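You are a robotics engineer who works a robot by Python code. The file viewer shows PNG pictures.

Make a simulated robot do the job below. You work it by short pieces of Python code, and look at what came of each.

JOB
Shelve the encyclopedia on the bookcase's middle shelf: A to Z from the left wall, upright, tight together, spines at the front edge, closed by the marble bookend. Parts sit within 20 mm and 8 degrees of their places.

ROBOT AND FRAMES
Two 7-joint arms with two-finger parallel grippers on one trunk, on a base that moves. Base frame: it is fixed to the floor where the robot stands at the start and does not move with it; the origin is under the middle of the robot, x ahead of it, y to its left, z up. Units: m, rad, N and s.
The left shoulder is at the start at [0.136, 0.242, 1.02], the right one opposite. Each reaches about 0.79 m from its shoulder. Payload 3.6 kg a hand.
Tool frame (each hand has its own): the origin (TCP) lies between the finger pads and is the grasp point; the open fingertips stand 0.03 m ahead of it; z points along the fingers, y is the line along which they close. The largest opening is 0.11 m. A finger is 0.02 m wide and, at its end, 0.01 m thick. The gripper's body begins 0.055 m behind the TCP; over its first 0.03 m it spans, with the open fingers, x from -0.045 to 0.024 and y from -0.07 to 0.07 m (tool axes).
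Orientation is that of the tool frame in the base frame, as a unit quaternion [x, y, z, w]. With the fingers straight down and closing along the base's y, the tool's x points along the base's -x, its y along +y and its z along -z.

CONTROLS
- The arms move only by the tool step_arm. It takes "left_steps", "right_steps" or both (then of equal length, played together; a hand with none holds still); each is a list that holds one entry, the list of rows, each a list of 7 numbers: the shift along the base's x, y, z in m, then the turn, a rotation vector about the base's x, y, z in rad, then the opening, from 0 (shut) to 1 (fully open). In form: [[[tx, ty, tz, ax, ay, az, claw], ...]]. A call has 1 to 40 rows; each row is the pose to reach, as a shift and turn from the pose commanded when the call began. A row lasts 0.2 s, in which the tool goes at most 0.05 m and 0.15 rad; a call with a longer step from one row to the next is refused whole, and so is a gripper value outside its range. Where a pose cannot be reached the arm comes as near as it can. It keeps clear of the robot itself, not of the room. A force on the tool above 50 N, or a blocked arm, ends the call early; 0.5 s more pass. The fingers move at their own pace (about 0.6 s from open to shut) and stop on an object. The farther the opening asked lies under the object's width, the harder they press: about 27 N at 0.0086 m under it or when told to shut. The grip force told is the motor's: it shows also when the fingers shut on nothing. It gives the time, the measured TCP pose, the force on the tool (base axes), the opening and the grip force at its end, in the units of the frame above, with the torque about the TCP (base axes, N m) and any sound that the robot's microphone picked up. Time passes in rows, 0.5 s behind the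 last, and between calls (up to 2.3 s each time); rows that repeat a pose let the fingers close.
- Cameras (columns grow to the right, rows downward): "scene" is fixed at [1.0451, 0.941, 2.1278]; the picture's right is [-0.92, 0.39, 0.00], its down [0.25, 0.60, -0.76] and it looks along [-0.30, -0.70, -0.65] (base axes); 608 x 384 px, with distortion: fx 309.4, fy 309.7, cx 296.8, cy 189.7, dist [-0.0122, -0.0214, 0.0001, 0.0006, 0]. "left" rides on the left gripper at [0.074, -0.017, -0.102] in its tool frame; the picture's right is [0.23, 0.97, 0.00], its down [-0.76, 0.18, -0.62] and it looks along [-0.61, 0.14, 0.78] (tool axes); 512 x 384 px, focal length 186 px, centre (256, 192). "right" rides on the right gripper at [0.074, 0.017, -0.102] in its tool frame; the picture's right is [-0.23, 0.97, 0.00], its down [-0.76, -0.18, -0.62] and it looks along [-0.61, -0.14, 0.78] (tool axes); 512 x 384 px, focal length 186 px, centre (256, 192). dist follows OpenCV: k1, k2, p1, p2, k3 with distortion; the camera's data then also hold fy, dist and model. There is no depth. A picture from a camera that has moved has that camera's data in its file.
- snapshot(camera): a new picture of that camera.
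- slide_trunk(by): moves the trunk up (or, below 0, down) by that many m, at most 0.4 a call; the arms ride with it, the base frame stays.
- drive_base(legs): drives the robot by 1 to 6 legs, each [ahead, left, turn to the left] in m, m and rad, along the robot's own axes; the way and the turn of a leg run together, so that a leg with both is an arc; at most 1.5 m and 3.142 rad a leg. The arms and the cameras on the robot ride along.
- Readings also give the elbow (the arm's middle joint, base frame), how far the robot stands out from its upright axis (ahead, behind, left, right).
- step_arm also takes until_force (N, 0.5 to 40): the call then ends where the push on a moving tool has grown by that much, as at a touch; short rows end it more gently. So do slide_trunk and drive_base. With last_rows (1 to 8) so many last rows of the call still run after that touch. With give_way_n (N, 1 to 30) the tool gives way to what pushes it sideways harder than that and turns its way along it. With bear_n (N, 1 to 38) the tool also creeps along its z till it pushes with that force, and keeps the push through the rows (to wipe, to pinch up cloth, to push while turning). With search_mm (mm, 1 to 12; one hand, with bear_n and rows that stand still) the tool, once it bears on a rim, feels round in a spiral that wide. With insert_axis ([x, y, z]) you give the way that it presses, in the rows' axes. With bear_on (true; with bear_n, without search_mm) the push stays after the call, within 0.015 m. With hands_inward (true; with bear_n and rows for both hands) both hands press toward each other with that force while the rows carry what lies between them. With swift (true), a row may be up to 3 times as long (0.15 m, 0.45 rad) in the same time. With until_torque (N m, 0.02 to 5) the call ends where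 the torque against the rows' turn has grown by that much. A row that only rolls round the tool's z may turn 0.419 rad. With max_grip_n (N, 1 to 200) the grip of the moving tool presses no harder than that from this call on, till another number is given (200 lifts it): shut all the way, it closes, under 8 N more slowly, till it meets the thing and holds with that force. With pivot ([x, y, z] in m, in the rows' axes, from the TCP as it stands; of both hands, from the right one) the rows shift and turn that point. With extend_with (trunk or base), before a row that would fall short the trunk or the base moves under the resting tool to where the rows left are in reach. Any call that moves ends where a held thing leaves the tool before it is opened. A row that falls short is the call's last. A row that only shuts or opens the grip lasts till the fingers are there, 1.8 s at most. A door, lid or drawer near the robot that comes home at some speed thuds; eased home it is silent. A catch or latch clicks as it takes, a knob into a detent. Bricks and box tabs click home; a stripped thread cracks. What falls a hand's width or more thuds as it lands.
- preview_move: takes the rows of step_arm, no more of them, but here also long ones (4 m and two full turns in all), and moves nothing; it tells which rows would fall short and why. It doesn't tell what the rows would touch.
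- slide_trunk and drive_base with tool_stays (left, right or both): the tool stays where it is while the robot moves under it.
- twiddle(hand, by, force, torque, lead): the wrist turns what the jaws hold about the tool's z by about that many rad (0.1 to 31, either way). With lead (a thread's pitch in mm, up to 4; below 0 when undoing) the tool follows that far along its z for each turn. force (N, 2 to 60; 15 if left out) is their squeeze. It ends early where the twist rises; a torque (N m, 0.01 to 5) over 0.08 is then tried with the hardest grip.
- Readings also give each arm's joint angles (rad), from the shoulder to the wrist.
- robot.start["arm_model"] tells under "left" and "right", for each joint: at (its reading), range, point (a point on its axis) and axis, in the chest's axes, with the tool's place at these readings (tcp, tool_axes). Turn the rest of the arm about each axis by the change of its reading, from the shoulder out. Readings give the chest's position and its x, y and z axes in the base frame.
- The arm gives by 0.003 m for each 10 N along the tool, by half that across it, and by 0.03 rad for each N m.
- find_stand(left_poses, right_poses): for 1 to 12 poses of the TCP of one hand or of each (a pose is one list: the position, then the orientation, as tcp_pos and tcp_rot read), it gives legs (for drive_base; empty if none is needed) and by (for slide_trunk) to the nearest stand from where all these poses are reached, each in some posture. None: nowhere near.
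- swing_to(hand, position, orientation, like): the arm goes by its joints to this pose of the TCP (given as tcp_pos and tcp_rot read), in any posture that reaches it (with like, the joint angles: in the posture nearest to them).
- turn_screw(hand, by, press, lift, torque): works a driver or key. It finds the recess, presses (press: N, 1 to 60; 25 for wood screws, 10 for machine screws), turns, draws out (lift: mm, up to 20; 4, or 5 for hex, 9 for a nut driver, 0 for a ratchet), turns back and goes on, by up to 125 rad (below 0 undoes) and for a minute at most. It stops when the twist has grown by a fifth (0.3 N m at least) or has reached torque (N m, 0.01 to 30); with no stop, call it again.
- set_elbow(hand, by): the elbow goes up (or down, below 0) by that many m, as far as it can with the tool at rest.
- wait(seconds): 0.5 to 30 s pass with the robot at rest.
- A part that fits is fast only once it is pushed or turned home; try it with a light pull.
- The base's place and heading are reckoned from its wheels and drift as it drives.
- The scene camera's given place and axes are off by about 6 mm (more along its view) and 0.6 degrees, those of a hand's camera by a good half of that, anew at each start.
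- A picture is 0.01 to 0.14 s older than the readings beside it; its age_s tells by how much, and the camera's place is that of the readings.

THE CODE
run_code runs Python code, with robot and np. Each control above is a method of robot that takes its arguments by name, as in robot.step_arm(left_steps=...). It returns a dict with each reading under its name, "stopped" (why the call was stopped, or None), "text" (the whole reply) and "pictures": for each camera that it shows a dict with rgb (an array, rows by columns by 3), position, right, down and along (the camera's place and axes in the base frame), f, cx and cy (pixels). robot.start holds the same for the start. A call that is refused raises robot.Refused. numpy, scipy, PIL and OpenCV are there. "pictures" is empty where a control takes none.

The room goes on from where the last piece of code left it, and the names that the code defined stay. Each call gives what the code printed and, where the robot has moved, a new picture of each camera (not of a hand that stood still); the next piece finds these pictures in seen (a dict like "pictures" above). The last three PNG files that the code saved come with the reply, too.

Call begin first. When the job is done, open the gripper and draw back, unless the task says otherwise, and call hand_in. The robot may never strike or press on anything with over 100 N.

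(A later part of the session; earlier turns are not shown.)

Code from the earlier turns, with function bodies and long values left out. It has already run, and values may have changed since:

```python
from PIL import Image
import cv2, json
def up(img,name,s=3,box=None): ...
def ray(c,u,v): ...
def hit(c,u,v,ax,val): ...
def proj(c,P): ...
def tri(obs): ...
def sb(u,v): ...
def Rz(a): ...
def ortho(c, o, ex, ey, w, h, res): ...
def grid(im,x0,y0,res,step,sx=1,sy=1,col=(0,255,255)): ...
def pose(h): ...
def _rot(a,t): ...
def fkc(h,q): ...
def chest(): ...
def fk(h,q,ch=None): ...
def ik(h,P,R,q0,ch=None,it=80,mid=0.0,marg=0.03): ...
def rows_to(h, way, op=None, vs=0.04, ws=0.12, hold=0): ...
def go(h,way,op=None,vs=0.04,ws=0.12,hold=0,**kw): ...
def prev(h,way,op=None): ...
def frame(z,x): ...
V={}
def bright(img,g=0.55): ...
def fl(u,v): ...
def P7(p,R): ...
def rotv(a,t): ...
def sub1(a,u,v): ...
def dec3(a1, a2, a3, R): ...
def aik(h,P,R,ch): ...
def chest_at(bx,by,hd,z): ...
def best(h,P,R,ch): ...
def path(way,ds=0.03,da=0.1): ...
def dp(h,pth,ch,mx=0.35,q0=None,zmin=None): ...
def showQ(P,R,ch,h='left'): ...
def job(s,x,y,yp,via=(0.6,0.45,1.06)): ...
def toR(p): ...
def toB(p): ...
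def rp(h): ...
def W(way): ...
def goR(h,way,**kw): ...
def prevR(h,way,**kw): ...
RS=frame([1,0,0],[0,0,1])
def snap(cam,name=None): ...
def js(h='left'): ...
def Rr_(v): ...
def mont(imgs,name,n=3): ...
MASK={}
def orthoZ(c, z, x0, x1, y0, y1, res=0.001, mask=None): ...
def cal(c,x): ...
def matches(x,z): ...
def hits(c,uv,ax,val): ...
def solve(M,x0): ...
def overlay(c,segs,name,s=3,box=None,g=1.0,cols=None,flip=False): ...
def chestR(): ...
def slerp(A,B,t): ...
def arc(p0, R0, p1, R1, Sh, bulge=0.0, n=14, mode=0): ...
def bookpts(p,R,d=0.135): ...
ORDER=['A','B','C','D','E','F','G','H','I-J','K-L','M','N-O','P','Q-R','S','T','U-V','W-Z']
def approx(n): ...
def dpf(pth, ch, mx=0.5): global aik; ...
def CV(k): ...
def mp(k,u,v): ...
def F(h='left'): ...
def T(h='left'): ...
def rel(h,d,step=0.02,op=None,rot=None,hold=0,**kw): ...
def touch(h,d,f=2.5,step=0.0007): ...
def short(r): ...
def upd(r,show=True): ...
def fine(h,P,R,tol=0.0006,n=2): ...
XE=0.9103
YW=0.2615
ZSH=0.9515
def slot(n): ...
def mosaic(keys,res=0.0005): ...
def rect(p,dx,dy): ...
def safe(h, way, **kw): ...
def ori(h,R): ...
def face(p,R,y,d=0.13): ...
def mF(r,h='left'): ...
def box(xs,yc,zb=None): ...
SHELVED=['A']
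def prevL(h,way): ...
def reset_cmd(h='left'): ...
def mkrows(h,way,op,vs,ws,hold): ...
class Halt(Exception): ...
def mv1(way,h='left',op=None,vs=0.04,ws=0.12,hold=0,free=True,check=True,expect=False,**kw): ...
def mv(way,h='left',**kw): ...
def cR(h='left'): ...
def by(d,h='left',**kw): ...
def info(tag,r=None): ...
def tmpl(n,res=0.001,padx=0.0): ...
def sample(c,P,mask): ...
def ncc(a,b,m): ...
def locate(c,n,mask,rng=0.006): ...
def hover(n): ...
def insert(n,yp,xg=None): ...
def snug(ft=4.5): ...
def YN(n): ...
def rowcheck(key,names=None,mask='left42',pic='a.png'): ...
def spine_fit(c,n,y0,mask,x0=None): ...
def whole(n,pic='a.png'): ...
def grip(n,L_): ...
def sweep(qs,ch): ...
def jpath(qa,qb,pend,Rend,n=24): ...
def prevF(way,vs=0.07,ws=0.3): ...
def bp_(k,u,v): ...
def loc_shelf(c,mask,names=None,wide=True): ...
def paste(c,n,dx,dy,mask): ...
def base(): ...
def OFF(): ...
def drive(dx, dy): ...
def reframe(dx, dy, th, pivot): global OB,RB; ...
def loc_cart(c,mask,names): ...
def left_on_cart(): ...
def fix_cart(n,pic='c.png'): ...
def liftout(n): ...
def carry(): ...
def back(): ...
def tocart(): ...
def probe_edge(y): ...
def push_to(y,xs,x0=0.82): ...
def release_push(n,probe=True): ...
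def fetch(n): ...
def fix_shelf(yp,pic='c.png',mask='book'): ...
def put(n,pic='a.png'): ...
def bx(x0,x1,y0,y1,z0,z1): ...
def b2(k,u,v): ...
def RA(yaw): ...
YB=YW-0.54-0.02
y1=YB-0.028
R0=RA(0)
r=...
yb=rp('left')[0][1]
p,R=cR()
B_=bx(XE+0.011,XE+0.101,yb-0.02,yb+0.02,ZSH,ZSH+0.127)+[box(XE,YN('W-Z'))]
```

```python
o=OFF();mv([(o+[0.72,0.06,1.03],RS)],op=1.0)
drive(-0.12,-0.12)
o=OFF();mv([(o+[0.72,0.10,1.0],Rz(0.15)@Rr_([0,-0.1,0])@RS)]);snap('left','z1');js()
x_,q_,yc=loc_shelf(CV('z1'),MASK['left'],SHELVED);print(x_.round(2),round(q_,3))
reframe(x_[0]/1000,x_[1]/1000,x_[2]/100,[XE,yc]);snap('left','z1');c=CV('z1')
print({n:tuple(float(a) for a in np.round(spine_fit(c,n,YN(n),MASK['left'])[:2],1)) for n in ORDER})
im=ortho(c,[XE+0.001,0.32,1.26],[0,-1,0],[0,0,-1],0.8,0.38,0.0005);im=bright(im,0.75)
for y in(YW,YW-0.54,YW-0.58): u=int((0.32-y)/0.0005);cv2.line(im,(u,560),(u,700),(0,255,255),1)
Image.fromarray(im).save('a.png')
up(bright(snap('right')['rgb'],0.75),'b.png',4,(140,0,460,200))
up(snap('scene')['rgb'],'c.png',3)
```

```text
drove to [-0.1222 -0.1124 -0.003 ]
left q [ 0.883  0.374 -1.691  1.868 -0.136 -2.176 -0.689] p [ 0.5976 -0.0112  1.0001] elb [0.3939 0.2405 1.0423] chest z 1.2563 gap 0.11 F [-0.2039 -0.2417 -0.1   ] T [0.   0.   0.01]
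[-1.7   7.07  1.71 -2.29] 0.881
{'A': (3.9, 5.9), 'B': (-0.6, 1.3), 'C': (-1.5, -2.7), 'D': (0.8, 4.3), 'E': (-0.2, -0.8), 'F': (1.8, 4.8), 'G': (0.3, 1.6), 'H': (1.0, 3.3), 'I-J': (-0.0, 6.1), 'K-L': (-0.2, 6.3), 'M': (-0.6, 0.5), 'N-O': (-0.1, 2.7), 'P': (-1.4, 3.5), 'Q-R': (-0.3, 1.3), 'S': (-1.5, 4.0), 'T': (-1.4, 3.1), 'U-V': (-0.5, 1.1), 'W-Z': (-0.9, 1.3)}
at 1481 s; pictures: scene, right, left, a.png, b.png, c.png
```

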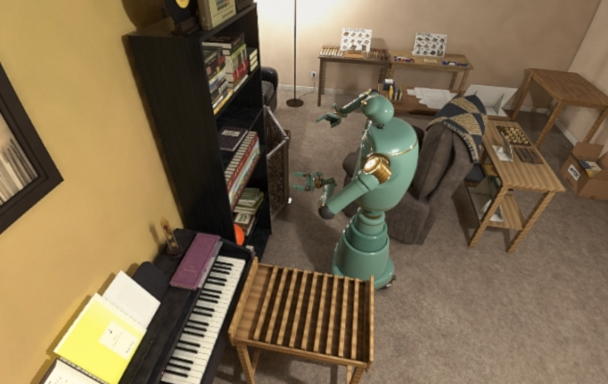

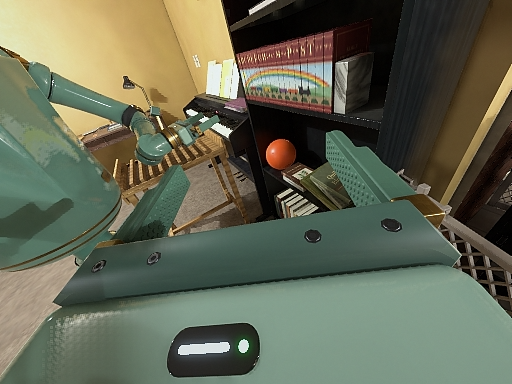

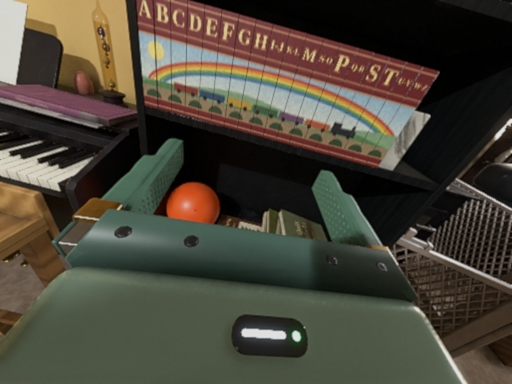

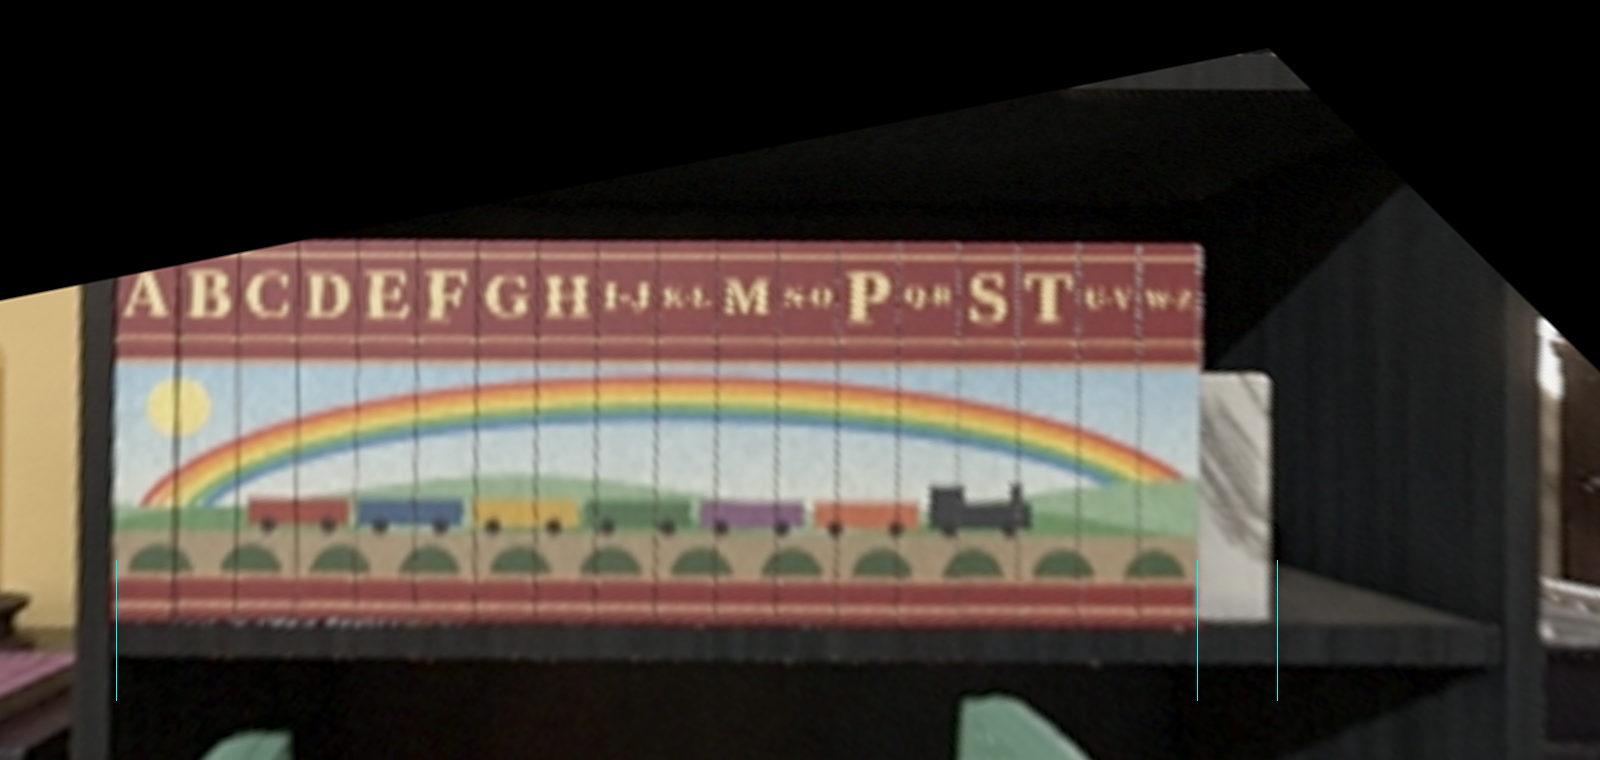

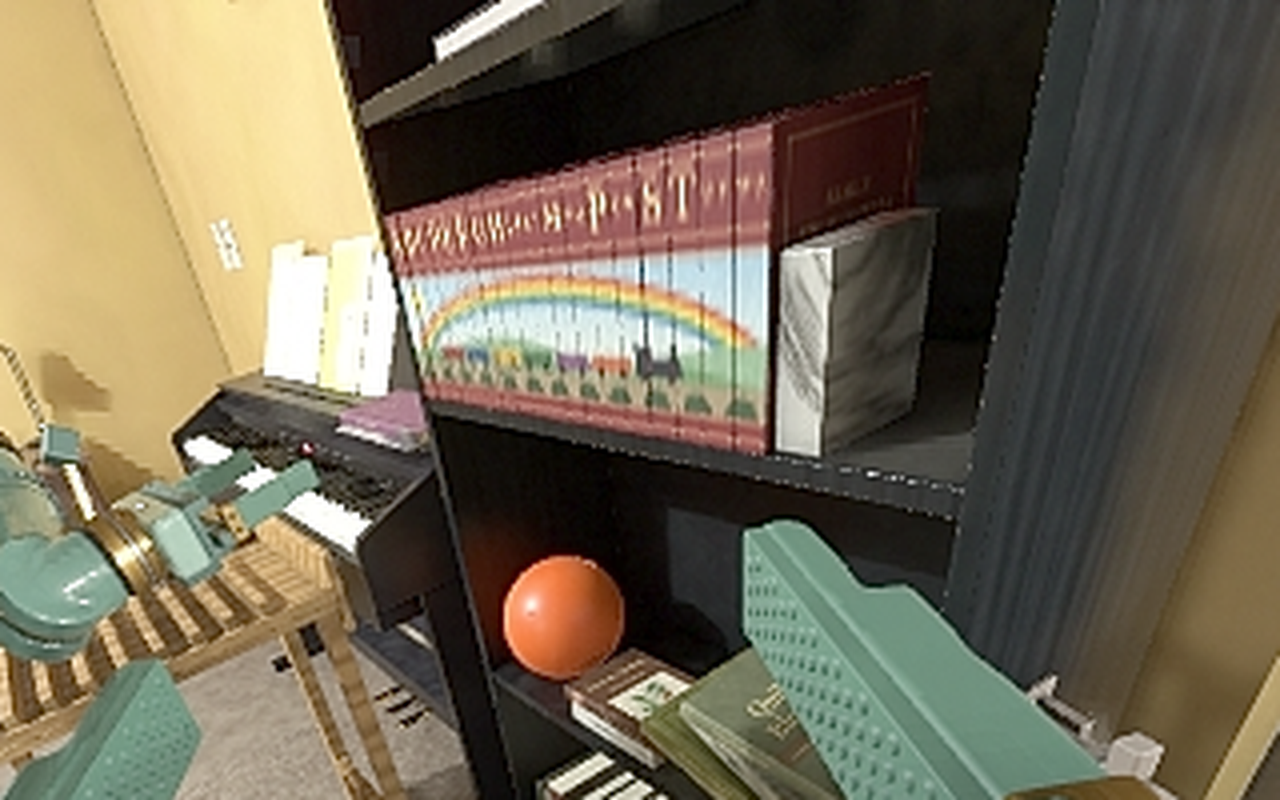

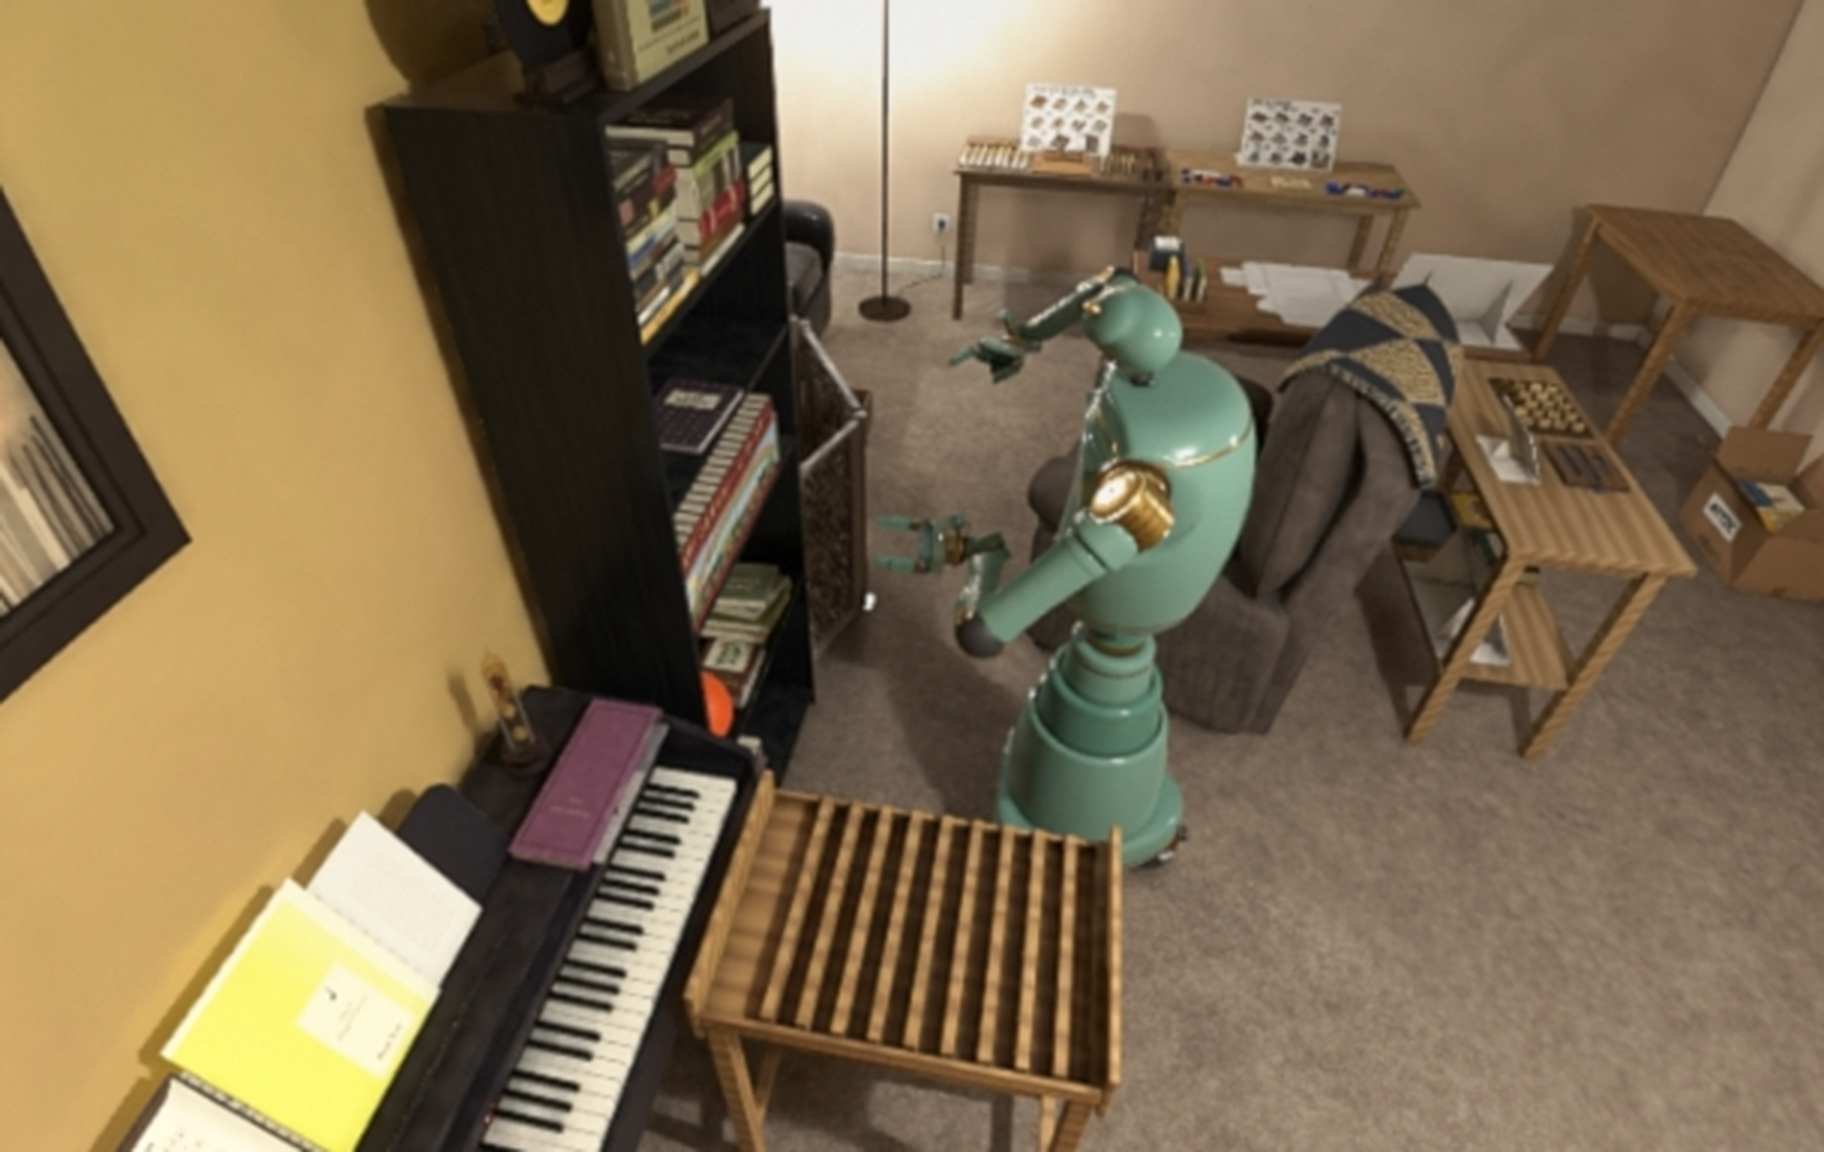

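Request:
hand_in()

```text
Handed in.
```

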